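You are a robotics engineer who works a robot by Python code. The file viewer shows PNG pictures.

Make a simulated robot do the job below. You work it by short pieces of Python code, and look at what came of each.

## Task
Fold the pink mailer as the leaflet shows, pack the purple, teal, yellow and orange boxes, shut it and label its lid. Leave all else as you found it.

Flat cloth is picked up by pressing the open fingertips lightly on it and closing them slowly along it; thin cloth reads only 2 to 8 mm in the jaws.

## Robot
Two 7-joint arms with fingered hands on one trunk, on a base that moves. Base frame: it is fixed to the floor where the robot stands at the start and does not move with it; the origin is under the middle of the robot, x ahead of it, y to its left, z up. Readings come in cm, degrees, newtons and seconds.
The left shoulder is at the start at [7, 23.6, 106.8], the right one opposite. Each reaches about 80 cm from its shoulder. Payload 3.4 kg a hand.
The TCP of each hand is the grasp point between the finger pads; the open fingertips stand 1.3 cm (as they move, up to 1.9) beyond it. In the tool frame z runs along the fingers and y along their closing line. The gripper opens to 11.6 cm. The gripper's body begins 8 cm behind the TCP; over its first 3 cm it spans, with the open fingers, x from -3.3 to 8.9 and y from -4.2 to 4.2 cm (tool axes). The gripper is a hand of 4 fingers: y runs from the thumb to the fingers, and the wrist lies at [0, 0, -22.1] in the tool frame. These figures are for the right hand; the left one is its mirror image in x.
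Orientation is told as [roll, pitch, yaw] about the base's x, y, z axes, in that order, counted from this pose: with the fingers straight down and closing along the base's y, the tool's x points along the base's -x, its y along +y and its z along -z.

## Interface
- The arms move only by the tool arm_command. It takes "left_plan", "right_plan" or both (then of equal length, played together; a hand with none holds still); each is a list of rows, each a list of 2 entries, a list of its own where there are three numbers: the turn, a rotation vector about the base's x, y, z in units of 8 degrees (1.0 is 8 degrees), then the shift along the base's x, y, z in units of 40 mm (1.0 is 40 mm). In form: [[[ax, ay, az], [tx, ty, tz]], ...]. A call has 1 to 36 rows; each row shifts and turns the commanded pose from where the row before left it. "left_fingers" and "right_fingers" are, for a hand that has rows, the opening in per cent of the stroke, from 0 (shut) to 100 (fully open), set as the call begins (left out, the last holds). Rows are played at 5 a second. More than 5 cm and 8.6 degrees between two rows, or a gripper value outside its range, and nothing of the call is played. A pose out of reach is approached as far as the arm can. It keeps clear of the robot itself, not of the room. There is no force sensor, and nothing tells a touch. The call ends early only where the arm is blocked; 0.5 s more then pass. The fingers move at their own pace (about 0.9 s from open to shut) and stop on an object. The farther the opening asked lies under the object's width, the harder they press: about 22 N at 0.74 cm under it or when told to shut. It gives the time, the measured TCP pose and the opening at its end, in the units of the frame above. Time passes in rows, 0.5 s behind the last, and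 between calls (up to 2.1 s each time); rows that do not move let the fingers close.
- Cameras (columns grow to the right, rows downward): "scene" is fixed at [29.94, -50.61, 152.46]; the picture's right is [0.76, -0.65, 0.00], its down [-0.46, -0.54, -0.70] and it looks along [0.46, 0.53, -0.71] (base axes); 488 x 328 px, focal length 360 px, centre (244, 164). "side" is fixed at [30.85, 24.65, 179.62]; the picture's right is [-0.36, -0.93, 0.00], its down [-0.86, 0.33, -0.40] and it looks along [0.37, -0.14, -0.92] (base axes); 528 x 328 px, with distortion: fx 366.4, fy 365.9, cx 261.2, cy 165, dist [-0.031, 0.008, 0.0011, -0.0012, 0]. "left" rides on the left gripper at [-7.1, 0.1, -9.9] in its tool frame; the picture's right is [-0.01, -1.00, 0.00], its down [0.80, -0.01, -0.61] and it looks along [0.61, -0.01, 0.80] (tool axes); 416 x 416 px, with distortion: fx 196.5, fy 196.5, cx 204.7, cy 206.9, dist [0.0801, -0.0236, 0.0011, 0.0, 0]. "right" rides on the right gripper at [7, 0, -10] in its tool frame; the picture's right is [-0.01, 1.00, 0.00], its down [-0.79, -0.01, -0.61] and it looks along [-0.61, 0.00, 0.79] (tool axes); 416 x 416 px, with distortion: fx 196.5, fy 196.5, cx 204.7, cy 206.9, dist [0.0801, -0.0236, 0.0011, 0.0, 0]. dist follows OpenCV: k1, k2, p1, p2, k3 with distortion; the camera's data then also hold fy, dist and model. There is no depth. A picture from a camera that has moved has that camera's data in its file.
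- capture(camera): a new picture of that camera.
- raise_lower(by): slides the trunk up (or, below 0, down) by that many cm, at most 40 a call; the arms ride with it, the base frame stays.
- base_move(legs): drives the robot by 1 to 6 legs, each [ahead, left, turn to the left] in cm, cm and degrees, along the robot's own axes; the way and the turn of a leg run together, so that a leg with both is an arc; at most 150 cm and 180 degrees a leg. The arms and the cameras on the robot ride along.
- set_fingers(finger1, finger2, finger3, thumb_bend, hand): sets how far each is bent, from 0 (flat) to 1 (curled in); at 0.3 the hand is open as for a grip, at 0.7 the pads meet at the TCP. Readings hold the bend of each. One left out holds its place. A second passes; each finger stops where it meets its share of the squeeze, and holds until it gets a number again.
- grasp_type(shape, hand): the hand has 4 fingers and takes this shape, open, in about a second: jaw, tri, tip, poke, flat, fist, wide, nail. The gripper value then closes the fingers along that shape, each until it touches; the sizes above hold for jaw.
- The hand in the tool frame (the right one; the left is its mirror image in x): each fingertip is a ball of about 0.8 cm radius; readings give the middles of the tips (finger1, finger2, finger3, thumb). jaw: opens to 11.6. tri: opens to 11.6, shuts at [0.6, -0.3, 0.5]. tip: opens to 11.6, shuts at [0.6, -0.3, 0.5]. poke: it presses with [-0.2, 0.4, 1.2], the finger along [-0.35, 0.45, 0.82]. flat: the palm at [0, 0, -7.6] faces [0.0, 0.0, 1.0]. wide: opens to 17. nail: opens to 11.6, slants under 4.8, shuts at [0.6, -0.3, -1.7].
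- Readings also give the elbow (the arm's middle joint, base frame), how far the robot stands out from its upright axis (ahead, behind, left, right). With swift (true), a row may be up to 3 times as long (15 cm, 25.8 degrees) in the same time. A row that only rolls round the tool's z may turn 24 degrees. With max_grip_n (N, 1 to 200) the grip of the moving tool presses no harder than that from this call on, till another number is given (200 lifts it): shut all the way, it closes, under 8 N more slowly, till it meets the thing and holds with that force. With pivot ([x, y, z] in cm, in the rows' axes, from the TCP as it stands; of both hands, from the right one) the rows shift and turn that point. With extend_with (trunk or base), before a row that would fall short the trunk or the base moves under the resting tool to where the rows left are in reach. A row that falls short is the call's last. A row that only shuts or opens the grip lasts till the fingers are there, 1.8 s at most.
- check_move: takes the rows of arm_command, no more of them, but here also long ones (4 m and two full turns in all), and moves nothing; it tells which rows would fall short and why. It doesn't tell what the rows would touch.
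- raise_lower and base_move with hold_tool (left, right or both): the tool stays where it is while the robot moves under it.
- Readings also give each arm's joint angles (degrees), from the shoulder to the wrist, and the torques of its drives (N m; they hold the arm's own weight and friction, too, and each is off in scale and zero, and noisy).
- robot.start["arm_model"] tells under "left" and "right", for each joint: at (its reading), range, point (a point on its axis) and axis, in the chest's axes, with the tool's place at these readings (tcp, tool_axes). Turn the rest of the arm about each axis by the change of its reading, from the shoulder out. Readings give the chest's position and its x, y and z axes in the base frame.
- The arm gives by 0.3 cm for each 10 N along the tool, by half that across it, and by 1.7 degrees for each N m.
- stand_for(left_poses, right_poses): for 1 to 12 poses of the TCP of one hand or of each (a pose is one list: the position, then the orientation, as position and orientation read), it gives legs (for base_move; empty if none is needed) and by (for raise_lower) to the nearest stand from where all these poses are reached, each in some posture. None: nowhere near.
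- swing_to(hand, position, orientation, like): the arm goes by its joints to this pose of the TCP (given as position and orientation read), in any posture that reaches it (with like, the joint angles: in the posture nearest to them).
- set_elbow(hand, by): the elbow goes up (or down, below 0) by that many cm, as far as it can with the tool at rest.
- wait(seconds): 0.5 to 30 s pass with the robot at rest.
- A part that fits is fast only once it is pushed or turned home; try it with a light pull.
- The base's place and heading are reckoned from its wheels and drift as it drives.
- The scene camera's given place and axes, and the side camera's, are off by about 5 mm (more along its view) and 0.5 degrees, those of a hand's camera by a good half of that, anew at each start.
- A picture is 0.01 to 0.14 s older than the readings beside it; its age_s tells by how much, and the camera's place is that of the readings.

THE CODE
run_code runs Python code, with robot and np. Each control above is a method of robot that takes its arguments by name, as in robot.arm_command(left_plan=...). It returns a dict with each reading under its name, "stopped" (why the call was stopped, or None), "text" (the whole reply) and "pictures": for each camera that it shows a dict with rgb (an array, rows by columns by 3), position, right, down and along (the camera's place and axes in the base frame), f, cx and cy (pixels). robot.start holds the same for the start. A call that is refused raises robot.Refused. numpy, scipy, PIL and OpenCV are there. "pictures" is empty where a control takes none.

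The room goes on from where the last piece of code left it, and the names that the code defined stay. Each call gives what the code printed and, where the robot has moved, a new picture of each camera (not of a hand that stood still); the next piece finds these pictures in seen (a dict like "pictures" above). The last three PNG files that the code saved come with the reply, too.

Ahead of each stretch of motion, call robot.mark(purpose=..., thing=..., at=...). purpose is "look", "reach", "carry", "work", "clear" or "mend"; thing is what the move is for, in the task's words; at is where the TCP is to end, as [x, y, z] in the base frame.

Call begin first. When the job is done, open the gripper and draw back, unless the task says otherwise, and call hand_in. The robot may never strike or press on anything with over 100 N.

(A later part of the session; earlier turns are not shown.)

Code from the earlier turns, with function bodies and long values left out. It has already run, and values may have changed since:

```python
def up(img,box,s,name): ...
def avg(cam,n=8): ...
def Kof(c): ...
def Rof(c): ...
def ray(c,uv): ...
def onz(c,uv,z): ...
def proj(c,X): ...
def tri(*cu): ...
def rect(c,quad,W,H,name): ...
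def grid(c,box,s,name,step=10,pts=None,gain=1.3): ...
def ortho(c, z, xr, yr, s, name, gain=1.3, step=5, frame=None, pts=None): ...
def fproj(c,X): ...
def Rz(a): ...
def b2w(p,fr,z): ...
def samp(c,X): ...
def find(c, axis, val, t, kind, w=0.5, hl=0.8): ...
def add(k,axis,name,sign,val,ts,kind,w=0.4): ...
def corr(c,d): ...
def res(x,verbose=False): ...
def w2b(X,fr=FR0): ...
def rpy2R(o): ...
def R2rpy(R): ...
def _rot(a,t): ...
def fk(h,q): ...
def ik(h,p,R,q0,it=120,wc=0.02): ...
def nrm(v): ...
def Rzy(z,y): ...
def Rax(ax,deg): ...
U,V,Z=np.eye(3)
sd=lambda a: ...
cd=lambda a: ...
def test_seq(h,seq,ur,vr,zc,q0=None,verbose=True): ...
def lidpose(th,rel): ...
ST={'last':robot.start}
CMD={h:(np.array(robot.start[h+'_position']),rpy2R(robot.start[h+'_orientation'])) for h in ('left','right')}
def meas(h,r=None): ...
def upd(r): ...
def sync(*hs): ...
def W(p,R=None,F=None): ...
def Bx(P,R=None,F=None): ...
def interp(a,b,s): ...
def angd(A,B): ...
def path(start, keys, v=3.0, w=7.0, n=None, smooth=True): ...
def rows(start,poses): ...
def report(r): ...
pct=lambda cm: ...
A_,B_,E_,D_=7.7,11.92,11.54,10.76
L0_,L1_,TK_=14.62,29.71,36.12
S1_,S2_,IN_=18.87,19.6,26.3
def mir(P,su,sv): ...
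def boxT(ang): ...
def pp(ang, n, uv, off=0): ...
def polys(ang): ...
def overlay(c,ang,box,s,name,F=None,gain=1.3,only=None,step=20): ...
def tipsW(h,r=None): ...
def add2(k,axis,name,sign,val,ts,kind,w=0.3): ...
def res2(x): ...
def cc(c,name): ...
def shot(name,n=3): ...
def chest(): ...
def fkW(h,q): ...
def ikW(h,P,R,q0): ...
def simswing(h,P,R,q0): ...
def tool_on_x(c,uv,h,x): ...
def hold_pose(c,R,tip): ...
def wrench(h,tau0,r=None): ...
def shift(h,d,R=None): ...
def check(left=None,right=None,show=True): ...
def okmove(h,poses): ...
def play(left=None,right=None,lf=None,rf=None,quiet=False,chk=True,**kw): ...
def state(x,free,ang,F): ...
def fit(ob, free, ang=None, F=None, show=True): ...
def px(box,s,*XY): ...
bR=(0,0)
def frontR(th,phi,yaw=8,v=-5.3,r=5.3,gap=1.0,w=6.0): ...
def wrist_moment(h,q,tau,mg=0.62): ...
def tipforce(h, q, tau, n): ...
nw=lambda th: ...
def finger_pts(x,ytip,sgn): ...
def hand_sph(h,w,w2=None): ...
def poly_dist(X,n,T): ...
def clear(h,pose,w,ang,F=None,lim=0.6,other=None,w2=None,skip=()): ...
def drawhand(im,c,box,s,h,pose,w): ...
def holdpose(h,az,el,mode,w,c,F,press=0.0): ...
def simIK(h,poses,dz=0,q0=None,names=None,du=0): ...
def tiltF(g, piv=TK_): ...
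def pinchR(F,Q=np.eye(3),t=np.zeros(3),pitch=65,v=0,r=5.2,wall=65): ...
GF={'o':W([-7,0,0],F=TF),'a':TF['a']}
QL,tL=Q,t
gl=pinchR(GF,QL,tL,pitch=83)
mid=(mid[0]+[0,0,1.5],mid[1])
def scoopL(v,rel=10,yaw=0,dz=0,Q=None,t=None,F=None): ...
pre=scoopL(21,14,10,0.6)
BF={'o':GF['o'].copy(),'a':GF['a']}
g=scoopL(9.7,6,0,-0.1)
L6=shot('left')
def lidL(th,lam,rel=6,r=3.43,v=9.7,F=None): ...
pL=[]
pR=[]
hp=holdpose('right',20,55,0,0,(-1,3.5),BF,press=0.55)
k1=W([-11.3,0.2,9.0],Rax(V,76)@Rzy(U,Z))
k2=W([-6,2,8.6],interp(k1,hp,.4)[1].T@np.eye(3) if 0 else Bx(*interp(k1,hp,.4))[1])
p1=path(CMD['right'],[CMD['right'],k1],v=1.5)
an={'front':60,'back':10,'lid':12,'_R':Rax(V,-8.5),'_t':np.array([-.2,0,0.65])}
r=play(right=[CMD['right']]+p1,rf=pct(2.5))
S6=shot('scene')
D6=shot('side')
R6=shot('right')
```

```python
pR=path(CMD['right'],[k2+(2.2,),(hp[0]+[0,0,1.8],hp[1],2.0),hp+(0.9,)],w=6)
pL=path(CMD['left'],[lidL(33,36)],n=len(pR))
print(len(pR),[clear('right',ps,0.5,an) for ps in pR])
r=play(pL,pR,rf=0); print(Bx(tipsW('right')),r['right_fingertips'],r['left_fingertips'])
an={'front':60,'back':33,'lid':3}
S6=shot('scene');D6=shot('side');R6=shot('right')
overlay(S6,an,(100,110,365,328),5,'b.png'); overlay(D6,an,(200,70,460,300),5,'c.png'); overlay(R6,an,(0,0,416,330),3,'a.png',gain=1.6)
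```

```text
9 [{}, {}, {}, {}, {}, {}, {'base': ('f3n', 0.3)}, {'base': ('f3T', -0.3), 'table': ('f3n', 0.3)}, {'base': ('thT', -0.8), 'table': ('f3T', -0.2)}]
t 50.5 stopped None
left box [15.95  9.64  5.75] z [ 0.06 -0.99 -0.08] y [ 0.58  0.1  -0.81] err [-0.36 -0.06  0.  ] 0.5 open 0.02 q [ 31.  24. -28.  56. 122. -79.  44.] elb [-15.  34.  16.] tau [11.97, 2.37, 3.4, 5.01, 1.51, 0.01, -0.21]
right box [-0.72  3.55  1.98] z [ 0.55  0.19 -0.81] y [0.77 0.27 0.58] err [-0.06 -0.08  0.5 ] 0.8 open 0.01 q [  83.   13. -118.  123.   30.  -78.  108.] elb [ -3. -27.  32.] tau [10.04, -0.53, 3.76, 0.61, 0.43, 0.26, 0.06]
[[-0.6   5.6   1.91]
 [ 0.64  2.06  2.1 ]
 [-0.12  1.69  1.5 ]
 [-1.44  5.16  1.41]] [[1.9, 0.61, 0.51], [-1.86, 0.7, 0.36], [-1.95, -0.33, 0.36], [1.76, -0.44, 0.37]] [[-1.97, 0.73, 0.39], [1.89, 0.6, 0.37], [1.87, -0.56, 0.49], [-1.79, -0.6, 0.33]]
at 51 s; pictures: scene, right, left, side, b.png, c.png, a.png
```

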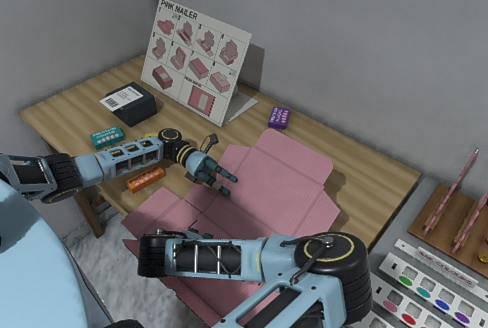

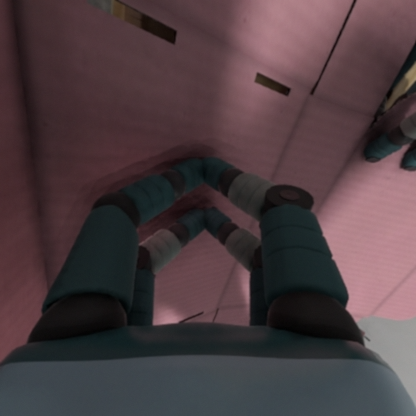

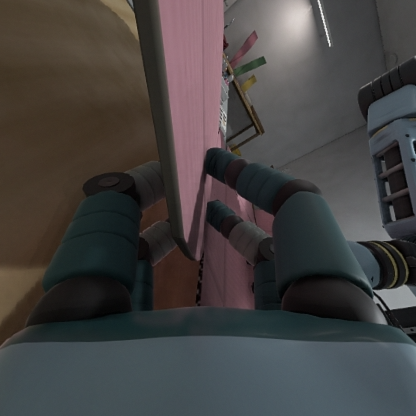

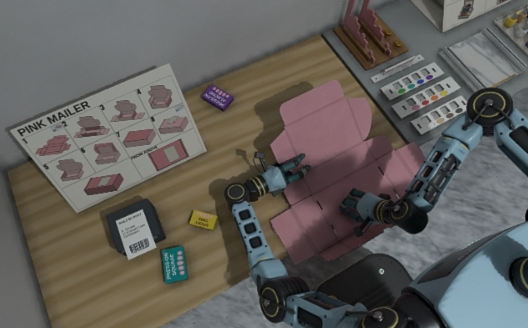

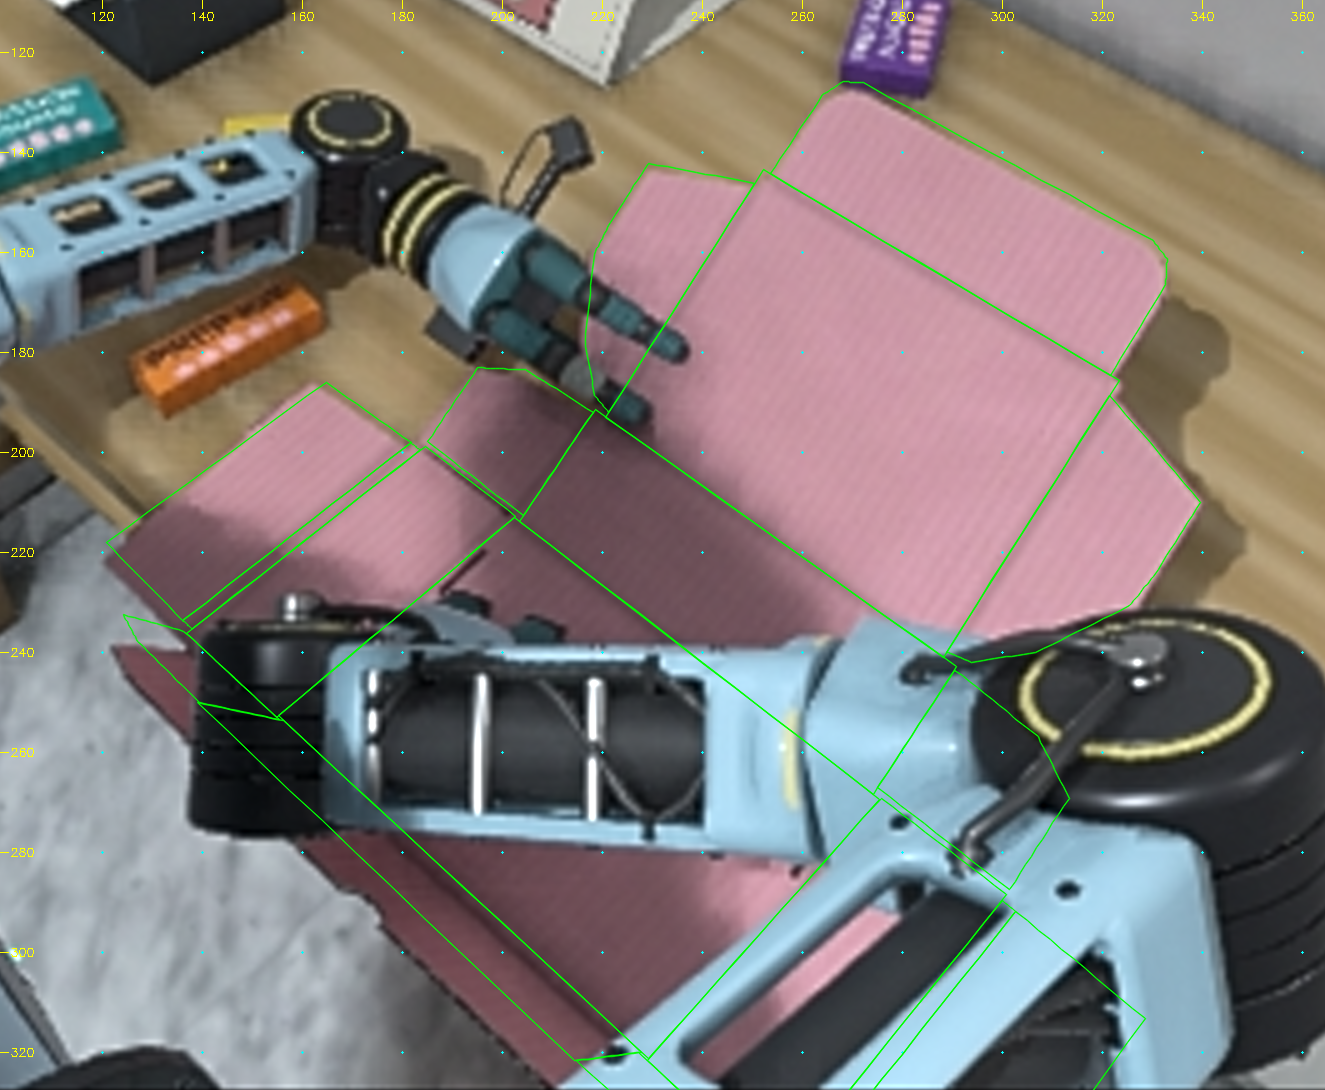

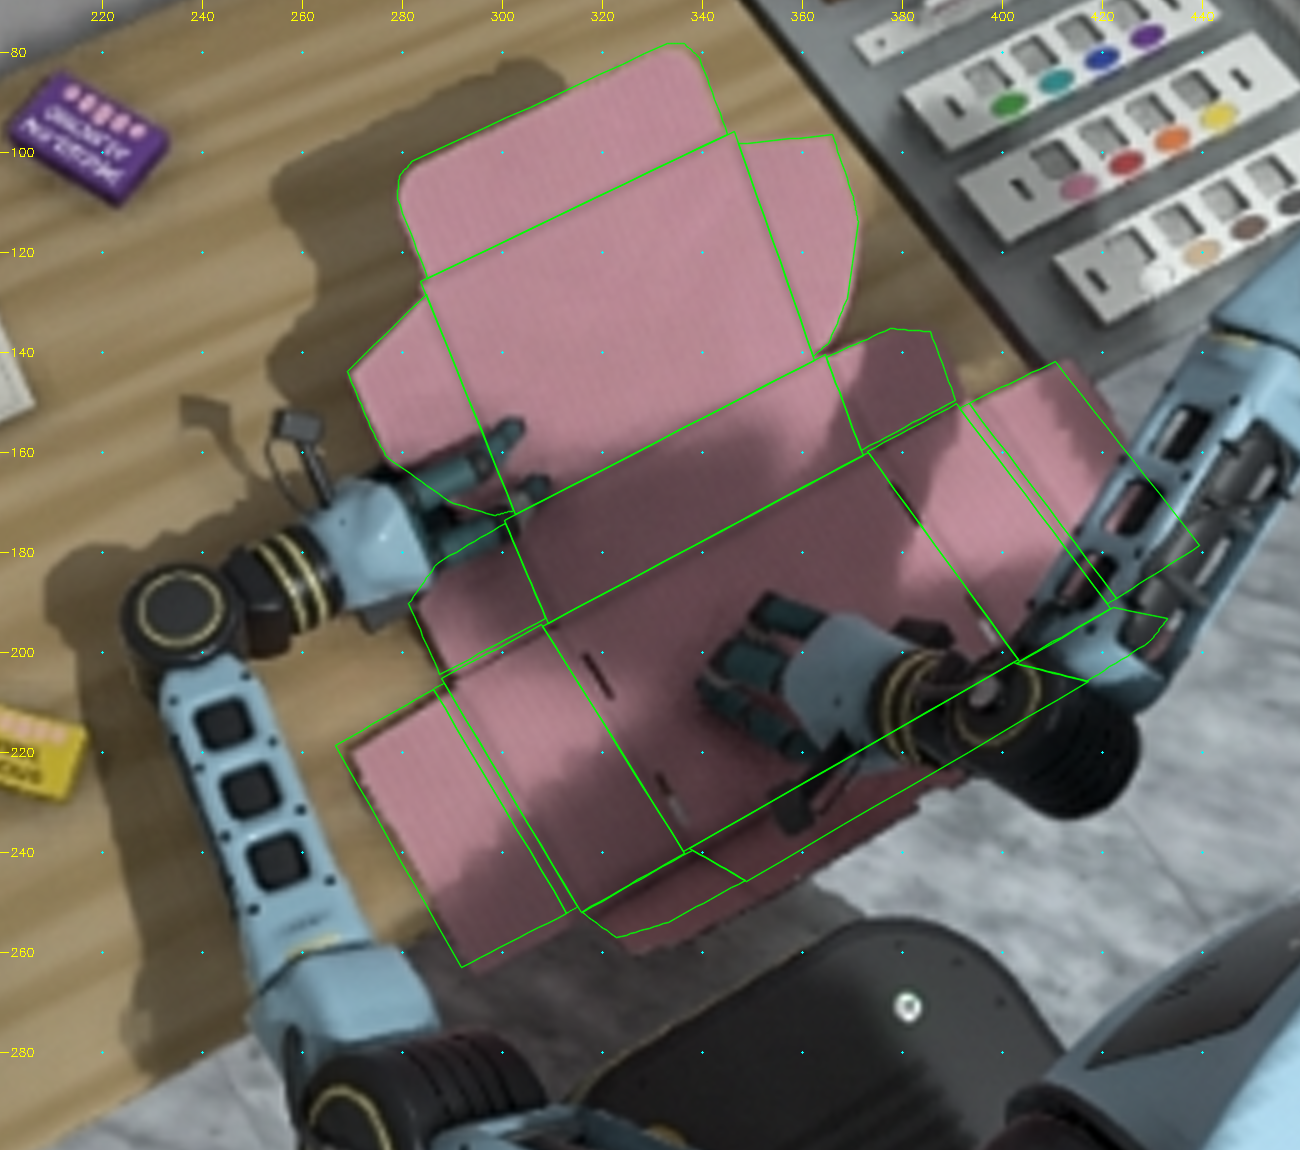

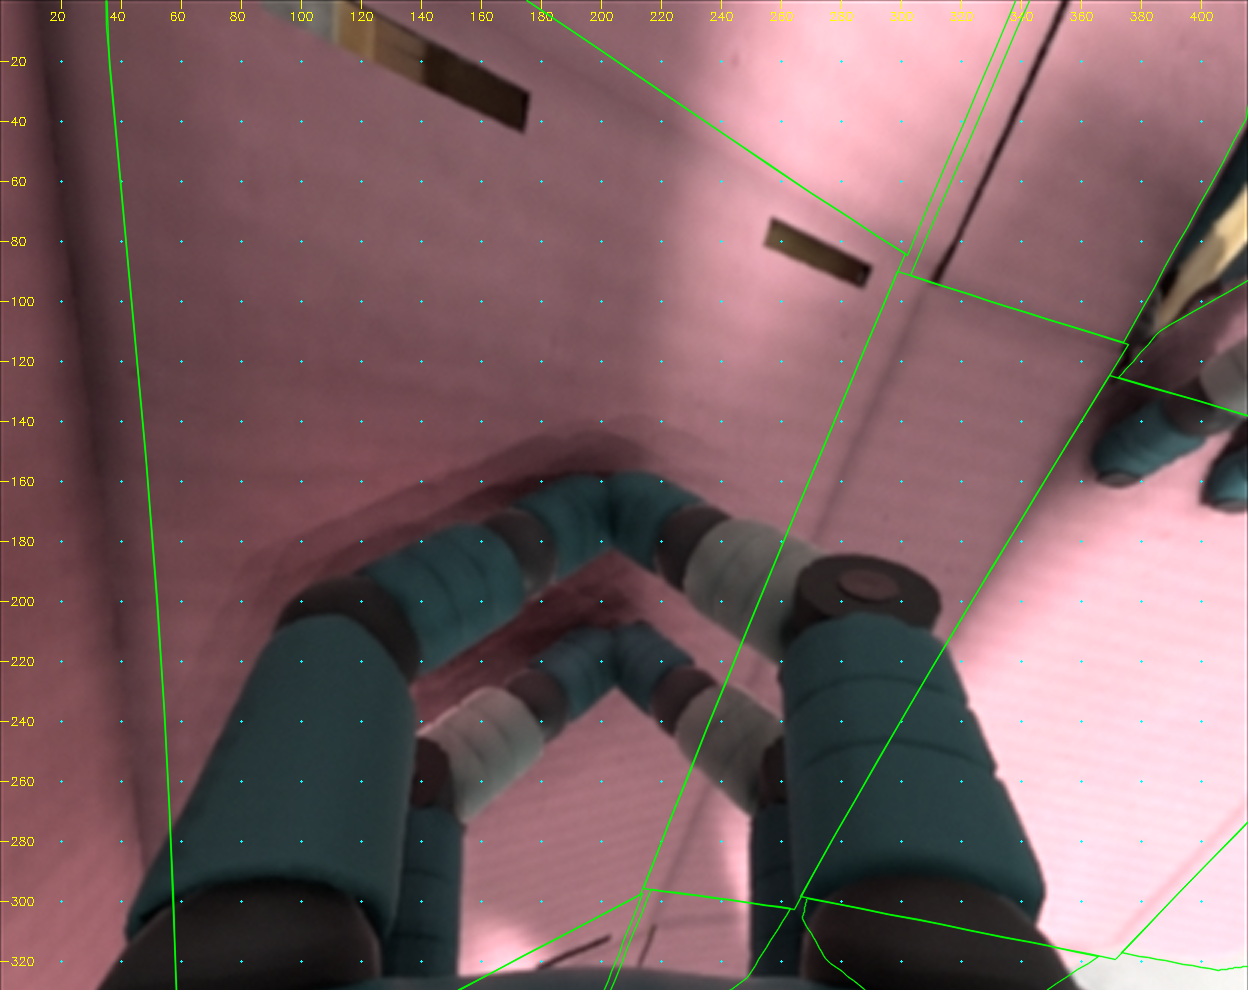

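```python
bS2=(100,110); bD2=(200,70)
ob=[(R6,'base',((-A_,-10),(-A_,10)),px(bR,3,(52,5),(100,500),(140,800))),
(R6,'base',((A_,-10),(A_,10)),px(bR,3,(905,335),(830,500),(675,895))),
(R6,'base',(A_+.25,E_),px(bR,3,(937,282))),
(R6,'back',((L0_,-10),(L0_,10)),px(bR,3,(1105,385),(1020,540),(960,640))),
(S6,'lid',(L1_,-D_),px(bS2,5,(1118,381))),(S6,'lid',(L1_,D_),px(bS2,5,(764,172))),(S6,'dustR',(26.9,-16.8),px(bS2,5,(1200,503))),(S6,'innerL',(7.2,IN_),px(bS2,5,(316,377))),(S6,'innerL',(-7.2,IN_),px(bS2,5,(104,562))),
(D6,'innerL',(-7.2,IN_),px(bD2,5,(465,975))),(D6,'innerL',(7.2,IN_),px(bD2,5,(345,752))),(D6,'innerR',(7.2,-IN_),px(bD2,5,(1072,356))),(D6,'dustL',(26.9,16.8),px(bD2,5,(348,372))),(D6,'dustR',(26.9,-16.8),px(bD2,5,(833,135))),
(S6,'earFL',(-8.05,18.86),px(bS2,5,(186,648))),(S6,'earFL',(-12.8,18.86),px(bS2,5,(111,648))),(D6,'front',((-L0_,-10),(-L0_,10)),px(bD2,5,(770,885),(900,815)))]
a_,F_=fit(ob,['du','dv','dz','yaw','pitch','back','lid','front'],ang={'front':60,'back':25,'lid':5})
def wristload(h,r=None,mg=0.62):
    r=r or ST['last']; q=r[h+'_joint angles']; tau=np.array(r[h+'_joint torques']); P,R,pts,axs=fk(h,q); C=Rz(BF['a']).T@chest()[1]
    g=np.cross(R[:,2],[0,0,-1])*mg; m=np.array([-tau[i]-axs[i]@g for i in(4,5,6)])
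    M=np.linalg.solve(axs[4:7],m); Fl=np.cross(M,R[:,2])/0.226
    return 'lateral force on hand',(C@Fl).round(1),'roll moment',(C@R[:,2]*(M@R[:,2])).round(2)
print(wristload('left'),wristload('right'))
```

```text
{'du': (-0.49, 0.06), 'dv': (-0.19, 0.07), 'dz': (0.12, 0.15), 'yaw': (0.18, 0.23), 'pitch': (-8.62, 1.21), 'back': (14.37, 1.8), 'lid': (12.45, 2.29), 'front': (62.93, 2.71)} res [ 0.7 -1.1  0.6 -0.1 -0.4  3.3  0.1 -0.4 -1.3  0.6  0.8  0.9 -0.4  0.3 -0.5  1.  -0.5 -0.1 -0.1  0.2  0.1  0.6  0.3 -0.1 -0.7 -0.6  0.4  0.2 -0.5  0.1 -0.6
 -0.7  0.8  1.1 -0.5  1.1  0.1]
('lateral force on hand', array([-1.3,  0.3, -4.1]), 'roll moment', array([-0.01,  0.21,  0.02])) ('lateral force on hand', array([3.1, 0.5, 2.2]), 'roll moment', array([-0.03, -0.01,  0.05]))
at 51 s; pictures: none, as the robot has not moved
```

```python
BF={'o':W([-0.3,-0.2,0]),'a':BF['a']}
for u_ in(0.5,1.5,2.2):
  for el in(44,48,52):
    for az in(0,10):
        pose=holdpose('right',az,el,0,0,(u_,3.6),BF)
        c=clear('right',pose,0,{'front':63,'back':122,'lid':-15},lim=3,other=(lidL(122,107),0.2),skip=('base',)); c.pop('table',None); print(u_,el,az,c)
```

```text
0.5 44 0 {'front': ('body', 0.8), 'back': ('f2d', 2.1), 'lid': ('f2p', 1.7), 'hand': ('f1p', 'f3n', 2.2)}
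0.5 44 10 {'front': ('body', 0.7), 'back': ('f2d', 1.8), 'lid': ('f2p', 1.4), 'earFL': ('cam', 2.7), 'hand': ('f1p', 'f3n', 2.5)}
0.5 48 0 {'front': ('body', 1.6), 'back': ('f1d', 1.8), 'lid': ('f1p', 1.3), 'hand': ('f1p', 'f3n', 2.0)}
0.5 48 10 {'front': ('body', 1.4), 'back': ('f2d', 1.5), 'lid': ('f2p', 1.0), 'hand': ('f1p', 'f3n', 2.1)}
0.5 52 0 {'front': ('body', 2.3), 'back': ('f2d', 1.5), 'lid': ('f1p', 0.9), 'hand': ('f1p', 'f3n', 1.8)}
0.5 52 10 {'front': ('body', 2.2), 'back': ('f2d', 1.2), 'lid': ('f2p', 0.6), 'hand': ('f1p', 'f3n', 1.8)}
1.5 44 0 {'front': ('body', 1.4), 'back': ('f2d', 1.1), 'lid': ('f2p', 0.7), 'hand': ('f1p', 'f3n', 1.7)}
1.5 44 10 {'front': ('body', 1.3), 'back': ('f2d', 0.8), 'lid': ('f2p', 0.4), 'hand': ('f1p', 'f3n', 1.9)}
1.5 48 0 {'front': ('body', 2.3), 'back': ('f1d', 0.8), 'lid': ('f1p', 0.3), 'hand': ('cam', 'thp', 1.5)}
1.5 48 10 {'front': ('body', 2.1), 'back': ('f2d', 0.5), 'lid': ('f2p', 0.0), 'hand': ('f1p', 'f3n', 1.6)}
1.5 52 0 {'back': ('f2d', 0.5), 'lid': ('f1p', -0.1), 'hand': ('cam', 'thp', 1.0)}
1.5 52 10 {'front': ('body', 3.0), 'back': ('f2d', 0.2), 'lid': ('f2p', -0.4), 'hand': ('f1p', 'f3n', 1.4)}
2.2 44 0 {'front': ('body', 1.9), 'back': ('f2d', 0.4), 'lid': ('f2p', 0.1), 'hand': ('cam', 'thp', 1.4)}
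2.2 44 10 {'front': ('body', 1.8), 'back': ('f2d', 0.2), 'lid': ('f2p', -0.2), 'hand': ('f1p', 'f3n', 1.6)}
2.2 48 0 {'front': ('body', 2.8), 'back': ('f1d', 0.2), 'lid': ('f1p', -0.4), 'hand': ('cam', 'thp', 0.8)}
2.2 48 10 {'front': ('body', 2.6), 'back': ('f2d', -0.1), 'lid': ('f2p', -0.7), 'hand': ('f1p', 'f3n', 1.4)}
2.2 52 0 {'back': ('f2d', -0.1), 'lid': ('f1p', -0.8), 'hand': ('cam', 'thp', 0.4)}
2.2 52 10 {'back': ('f2d', -0.4), 'lid': ('f2p', -1.1), 'hand': ('f1p', 'f3n', 1.3)}
at 51 s; pictures: none, as the robot has not moved
```

```python
hp=holdpose('right',8,46,0,0,(1.0,3.6),BF,press=0.7)
pR=path(CMD['right'],[hp],n=4)
pL=[CMD['left']]*2+path(CMD['left'],[lidL(42,40),lidL(55,52)],n=5)
robot.mark(purpose='work',thing='back wall of the pink mailer',at=lidL(150,130)[0].round(1).tolist())
r=play(pL,pR); print(Bx(tipsW('right')),r['right_fingertips'],r['left_fingertips']); print(wristload('left',mg=0.85),wristload('right'))
an={'front':63,'back':55,'lid':-3}
S6=shot('scene');D6=shot('side');R6=shot('right')
overlay(S6,an,(100,110,365,328),5,'b.png'); overlay(D6,an,(200,70,460,300),5,'c.png'); overlay(R6,an,(0,0,416,330),3,'a.png',gain=1.6)
```

```text
t 52.4 stopped None
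left box [13.66  9.73  8.44] z [ 0.09 -0.99 -0.06] y [ 0.78  0.11 -0.61] err [-0.16  0.03  0.1 ] 0.2 open 0.02 q [ 22.  29. -25.  73. 122. -73.  33.] elb [-18.  36.  15.] tau [8.14, 2.11, 2.15, 5.78, 1.41, -1.11, 0.05]
right box [1.11 3.74 1.69] z [ 0.69  0.09 -0.72] y [0.71 0.09 0.7 ] err [-0.12  0.11  0.4 ] 0.5 open 0.01 q [  77.    7. -120.  118.   22.  -89.  120.] elb [ -3. -24.  29.] tau [11.44, 0.34, 4.95, 0.45, 0.01, 0.02, 0.03]
[[1.64 5.73 1.75]
 [2.1  2.   1.91]
 [1.38 1.81 1.19]
 [0.86 5.52 1.26]] [[1.9, 0.61, 0.51], [-1.86, 0.7, 0.36], [-1.95, -0.33, 0.36], [1.79, -0.31, 0.3]] [[-1.97, 0.73, 0.39], [1.92, 0.82, 0.51], [1.87, -0.44, 0.41], [-1.9, -0.57, 0.44]]
('lateral force on hand', array([ 4.4,  0.6, -3. ]), 'roll moment', array([ 0.  , -0.05, -0.  ])) ('lateral force on hand', array([1.4, 0.1, 1.4]), 'roll moment', array([-0.02, -0.  ,  0.02]))
at 52 s; pictures: scene, right, left, side, b.png, c.png, a.png
```

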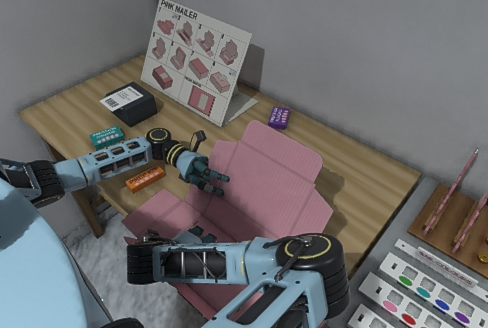

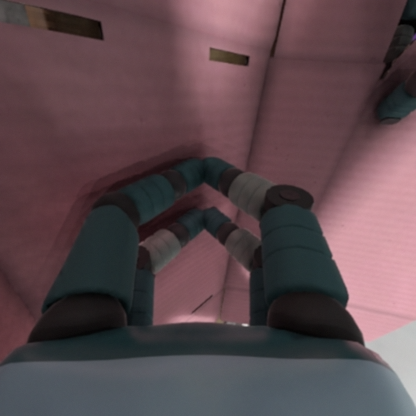

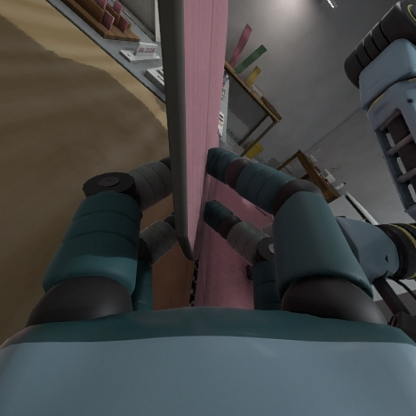

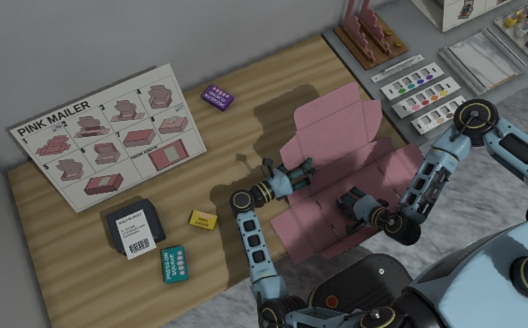

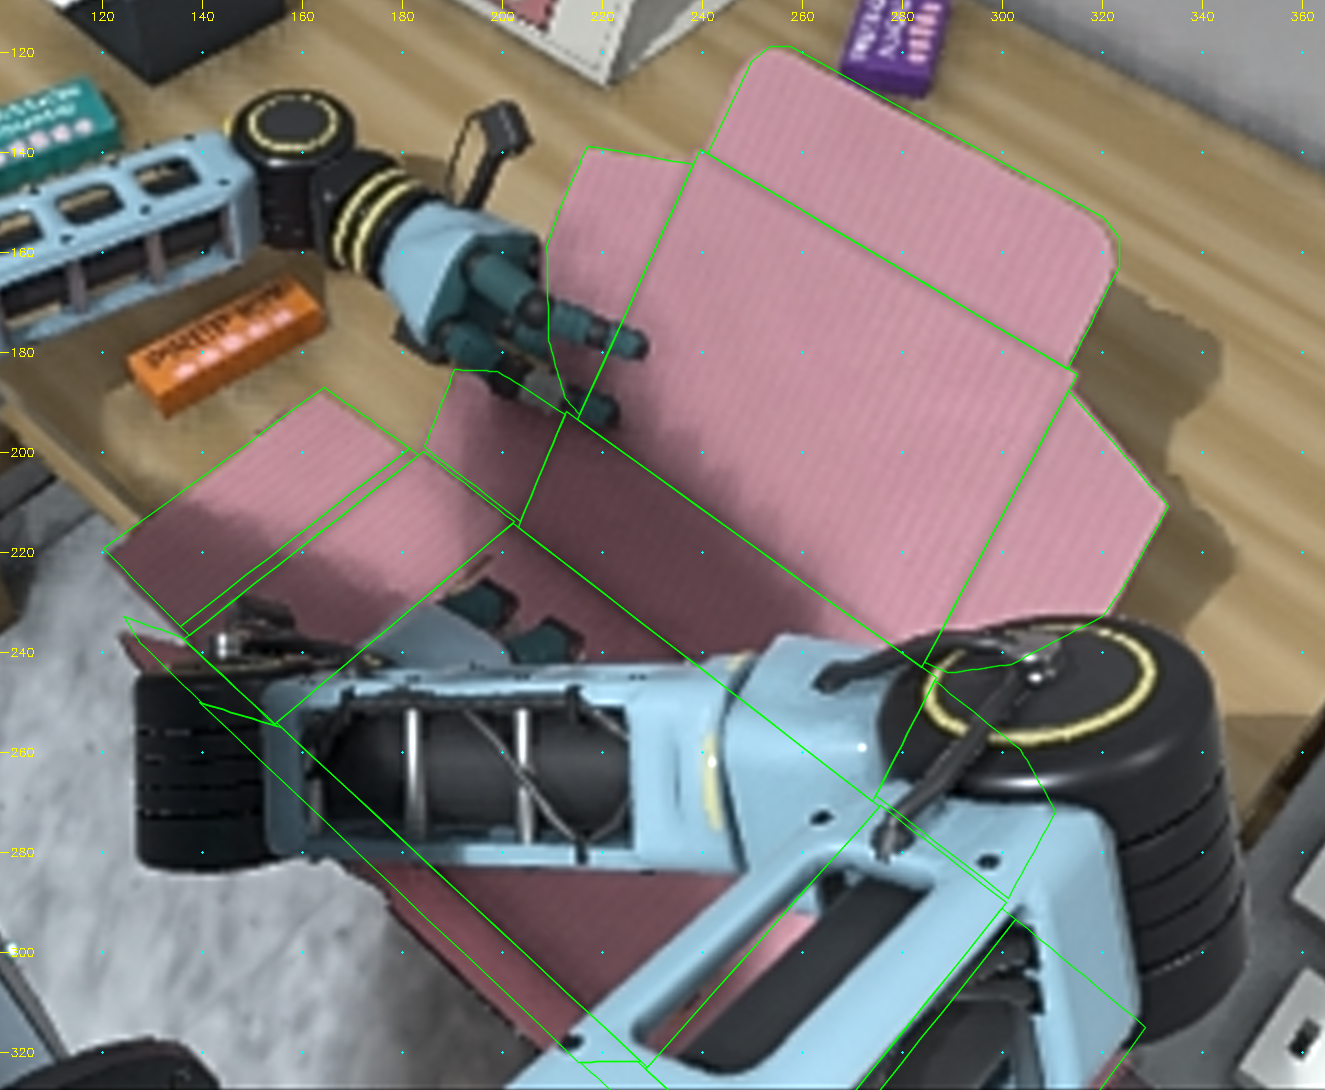

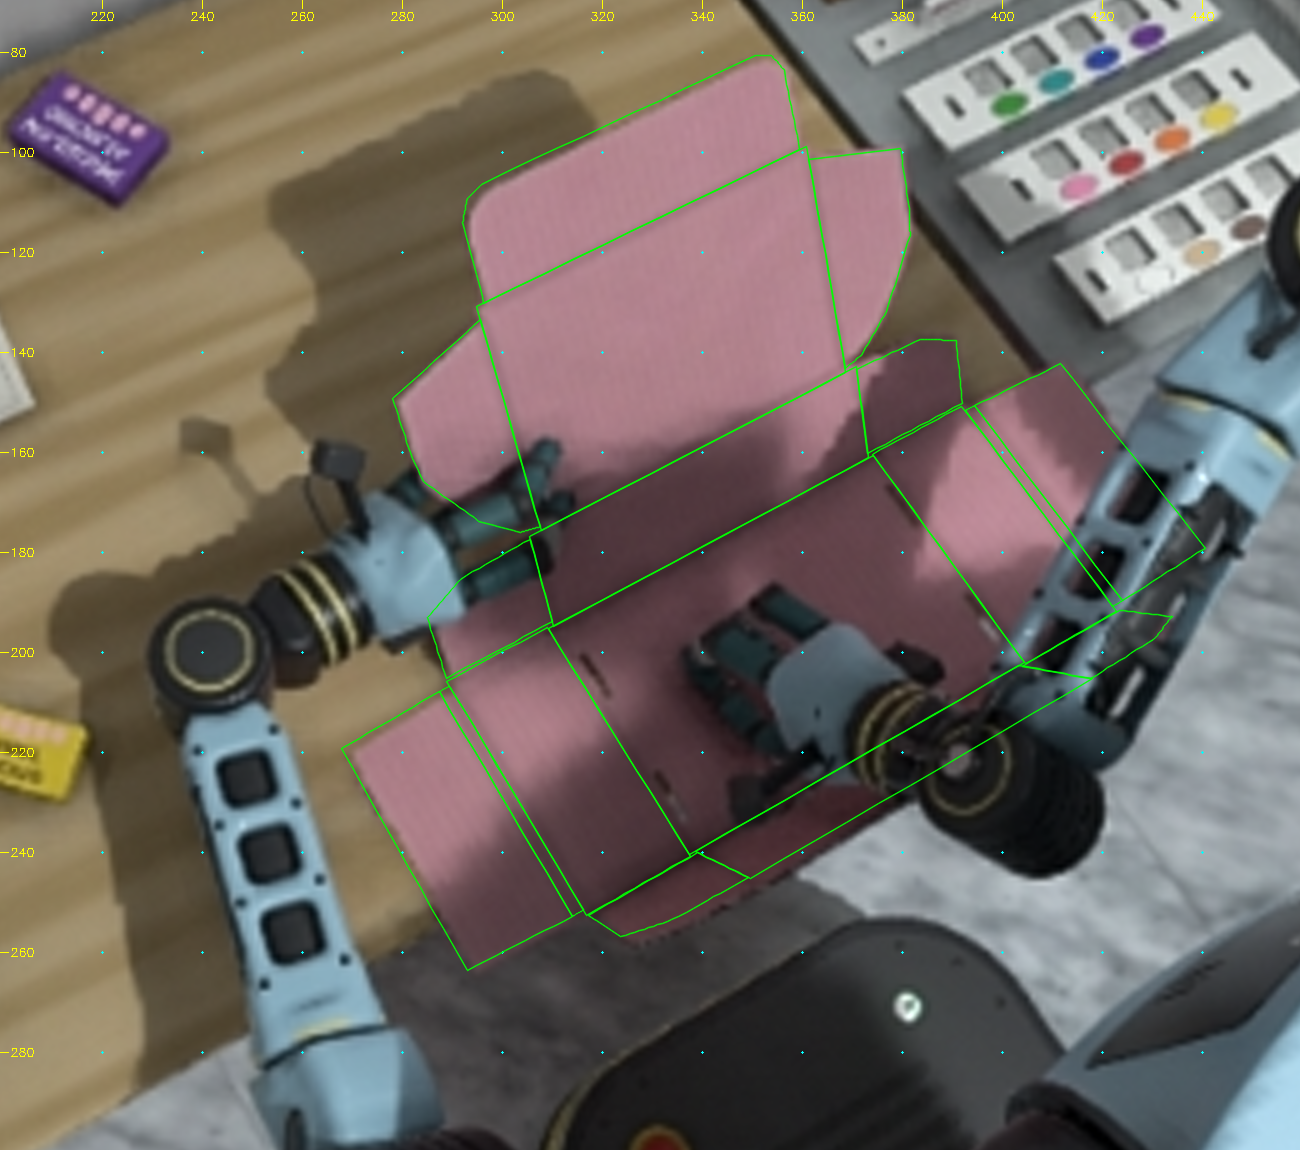

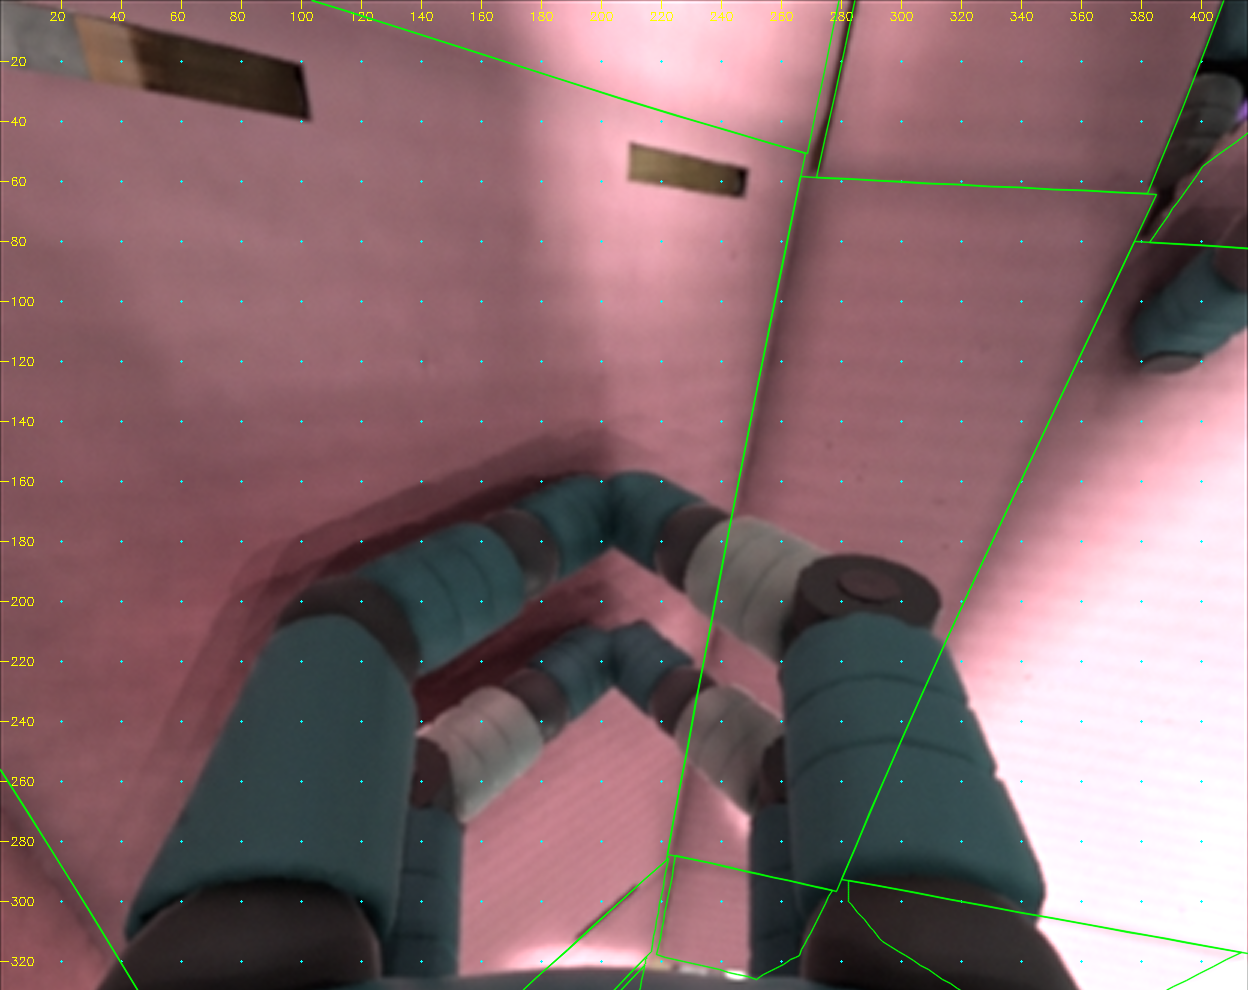

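```python
ob=[(S6,'earFL',(-12.8,18.86),px(bS2,5,(119,634))),(S6,'front',((-L0_,-10),(-L0_,10)),px(bS2,5,(400,925),(550,1058))),(D6,'front',((-L0_,-10),(-L0_,10)),px(bD2,5,(760,888),(850,840)))]
_=fit(ob,['front'],ang=an)
for th,lam in((115,109),(118,111),(121,113)):
    print(th,lam,clear('right',CMD['right'],0,{'front':60,'back':th,'lid':lam-th},lim=2,other=(lidL(th,lam),0.2),skip=('base',)))
def azel(az,el,roll=0):
    z=np.array([cd(el)*cd(az),cd(el)*sd(az),-sd(el)]); return Rax(z,roll)@Rzy(z,Z)
ex=[W([-0.3,3,3.2],azel(10,47))+(1.6,),W([-2.6,-6,5.0],azel(28,48)),W([-4,-22,7.5],azel(60,45))]
pR=path(CMD['right'],ex,v=3.8); print(len(pR),[clear('right',ps,0,{'front':60,'back':118,'lid':-7},lim=0.8) for ps in pR]); check(right=pR)
for th,lam,rel in((135,128,-4),(148,141,-12)): print(clear('left',lidL(th,lam,rel),0.2,{'front':60,'back':th,'lid':lam-th},lim=1.2),clear('right',pR[-1],0,{'front':60,'back':th,'lid':lam-th},lim=3),Bx(lidL(th,lam,rel)[0]-22.1*lidL(th,lam,rel)[1][:,2]))
check(left=path(CMD['left'],[lidL(90,87),lidL(118,111,3),lidL(135,128,-4),lidL(148,141,-12)]))
```

```text
{'front': (56.07, 1.29)} res [-0.6 -1.3 -0.4  1.   0.2 -0.5]
115 109 {'front': ('body', 1.2), 'lid': ('f2p', 1.7), 'table': ('f3T', -0.3), 'hand': ('f1p', 'f3n', 2.5)}
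118 111 {'front': ('body', 1.2), 'back': ('f2d', 1.7), 'lid': ('f2p', 1.3), 'table': ('f3T', -0.3), 'hand': ('f1p', 'f3n', 2.2)}
121 113 {'front': ('body', 1.2), 'back': ('f2d', 1.4), 'lid': ('f2p', 0.9), 'table': ('f3T', -0.3), 'hand': ('f1p', 'f3n', 2.0)}
9 [{'base': ('thn', 0.6)}, {}, {}, {}, {}, {}, {}, {}, {}]
right hand would fall short: row 5, 6, 7, 8, 9 (row 5: joint 4 at its end (1 is at the shoulder); short by 3.5 cm and 6.0 degrees; another posture of the arm reaches the last pose; with extend_with the robot looks for a place from which the rows are in reach)
{'back': ('f3T', 0.9), 'lid': ('thT', -0.0), 'earBL': ('tag', -0.0), 'dustL': ('thd', 0.6)} {} [ 1.95 31.75  8.58]
{'back': ('f2T', 0.8), 'lid': ('f1T', -0.1), 'earBL': ('tag', 0.8), 'dustL': ('thd', 0.5), 'sideL': ('f3p', 1.2)} {'dustR': ('f1d', 2.7)} [ 2.09 31.32  9.44]
every row is in reach
at 52 s; pictures: scene, side
```

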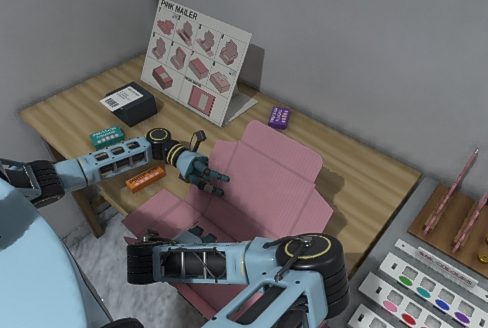

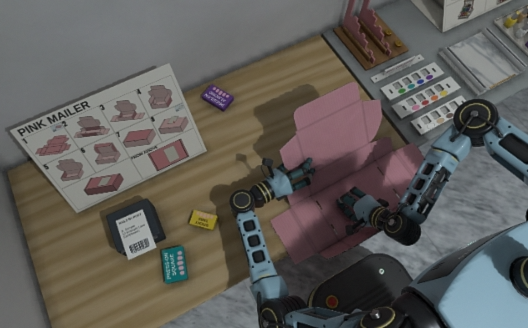

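```python
ex=[W([-0.3,3,3.2],azel(14,46))+(1.6,),W([-2.0,-4,5.2],azel(45,41)),W([-2.0,-12,6.5],azel(66,37)),W([-2,-24,7.5],azel(78,38))]
pR=path(CMD['right'],ex,v=3.8,w=7.5); print(len(pR),[clear('right',ps,0,{'front':57,'back':118,'lid':-7},lim=0.8) for ps in pR]); check(right=pR)
print(clear('right',pR[-1],0,{'front':57,'back':150,'lid':-7},lim=3)); simIK('right',ex)
```

```text
12 [{'base': ('f3n', 0.7)}, {}, {}, {}, {}, {}, {}, {}, {}, {}, {}, {}]
every row is in reach
{}
right 0 err 0.0 0.0 q [ 27.  22. -81. 125. -11. -91.  69.] elb [-24. -31.  13.] wr [-23.  -1.  19.]
right 1 err 0.0 0.0 q [ 23.  59. -71. 142.   6. -51.  45.] elb [-29. -45.  22.] wr [-21. -16.  20.]
right 2 err 0.0 0.0 q [ 33.  85. -73. 137.  80. -16. -28.] elb [-33. -50.  33.] wr [-16. -28.  20.]
right 3 err 0.0 0.0 q [ 64.  97. -98. 121. 140. -42. -94.] elb [-37. -51.  37.] wr [-13. -41.  21.]
at 52 s; pictures: scene, side
```

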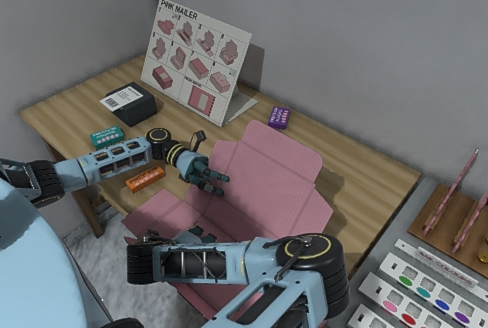

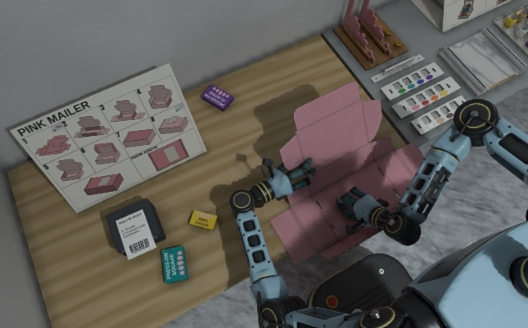

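```python
def dn(p,d): return (p[0]-[0,0,d],p[1])
pL=[lidL(th,th-3-4*(th-55)/65,6-3*(th-55)/65) for th in np.linspace(55,120,10)[1:]]
pL=[dn(p,0.55*((i+1)/len(pL))**2) for i,p in enumerate(pL)]
r=play(pL); print(r['left_fingertips']); print(wristload('left',mg=0.85),wristload('right'))
an={'front':56,'back':120,'lid':-7}
S6=shot('scene');D6=shot('side');R6=shot('right')
overlay(S6,an,(100,110,365,328),5,'b.png'); overlay(D6,an,(200,70,460,300),5,'c.png'); overlay(R6,an,(0,0,416,330),3,'a.png',gain=1.6)
```

```text
t 54.7 stopped None
left box [2.42 9.39 9.16] z [ 0.05 -1.    0.03] y [0.92 0.06 0.39] err [-0.53 -0.31  0.54] 0.4 open 0.02 q [ -4.  29. -11.  97. 120. -75. -26.] elb [-29.  37.  13.] tau [1.33, 8.79, 0.46, -0.44, -2.92, 0.61, 0.09]
right box [1.2  3.54 1.62] z [ 0.69  0.09 -0.72] y [0.71 0.09 0.7 ] err [-0.03 -0.09  0.33] 0.5 open 0.01 q [  77.    7. -120.  117.   22.  -89.  120.] elb [ -2. -24.  29.] tau [12.32, -0.69, 6.2, 1.49, 0.05, -0.11, 0.03]
[[-1.97, 0.73, 0.39], [1.92, 0.82, 0.51], [1.87, -0.44, 0.41], [-1.9, -0.57, 0.44]]
('lateral force on hand', array([-2. ,  0.4, 17.4]), 'roll moment', array([ 0.  , -0.09,  0.  ])) ('lateral force on hand', array([1.3, 0.7, 1.3]), 'roll moment', array([-0.02, -0.  ,  0.02]))
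at 55 s; pictures: scene, left, side, b.png, c.png, a.png
```

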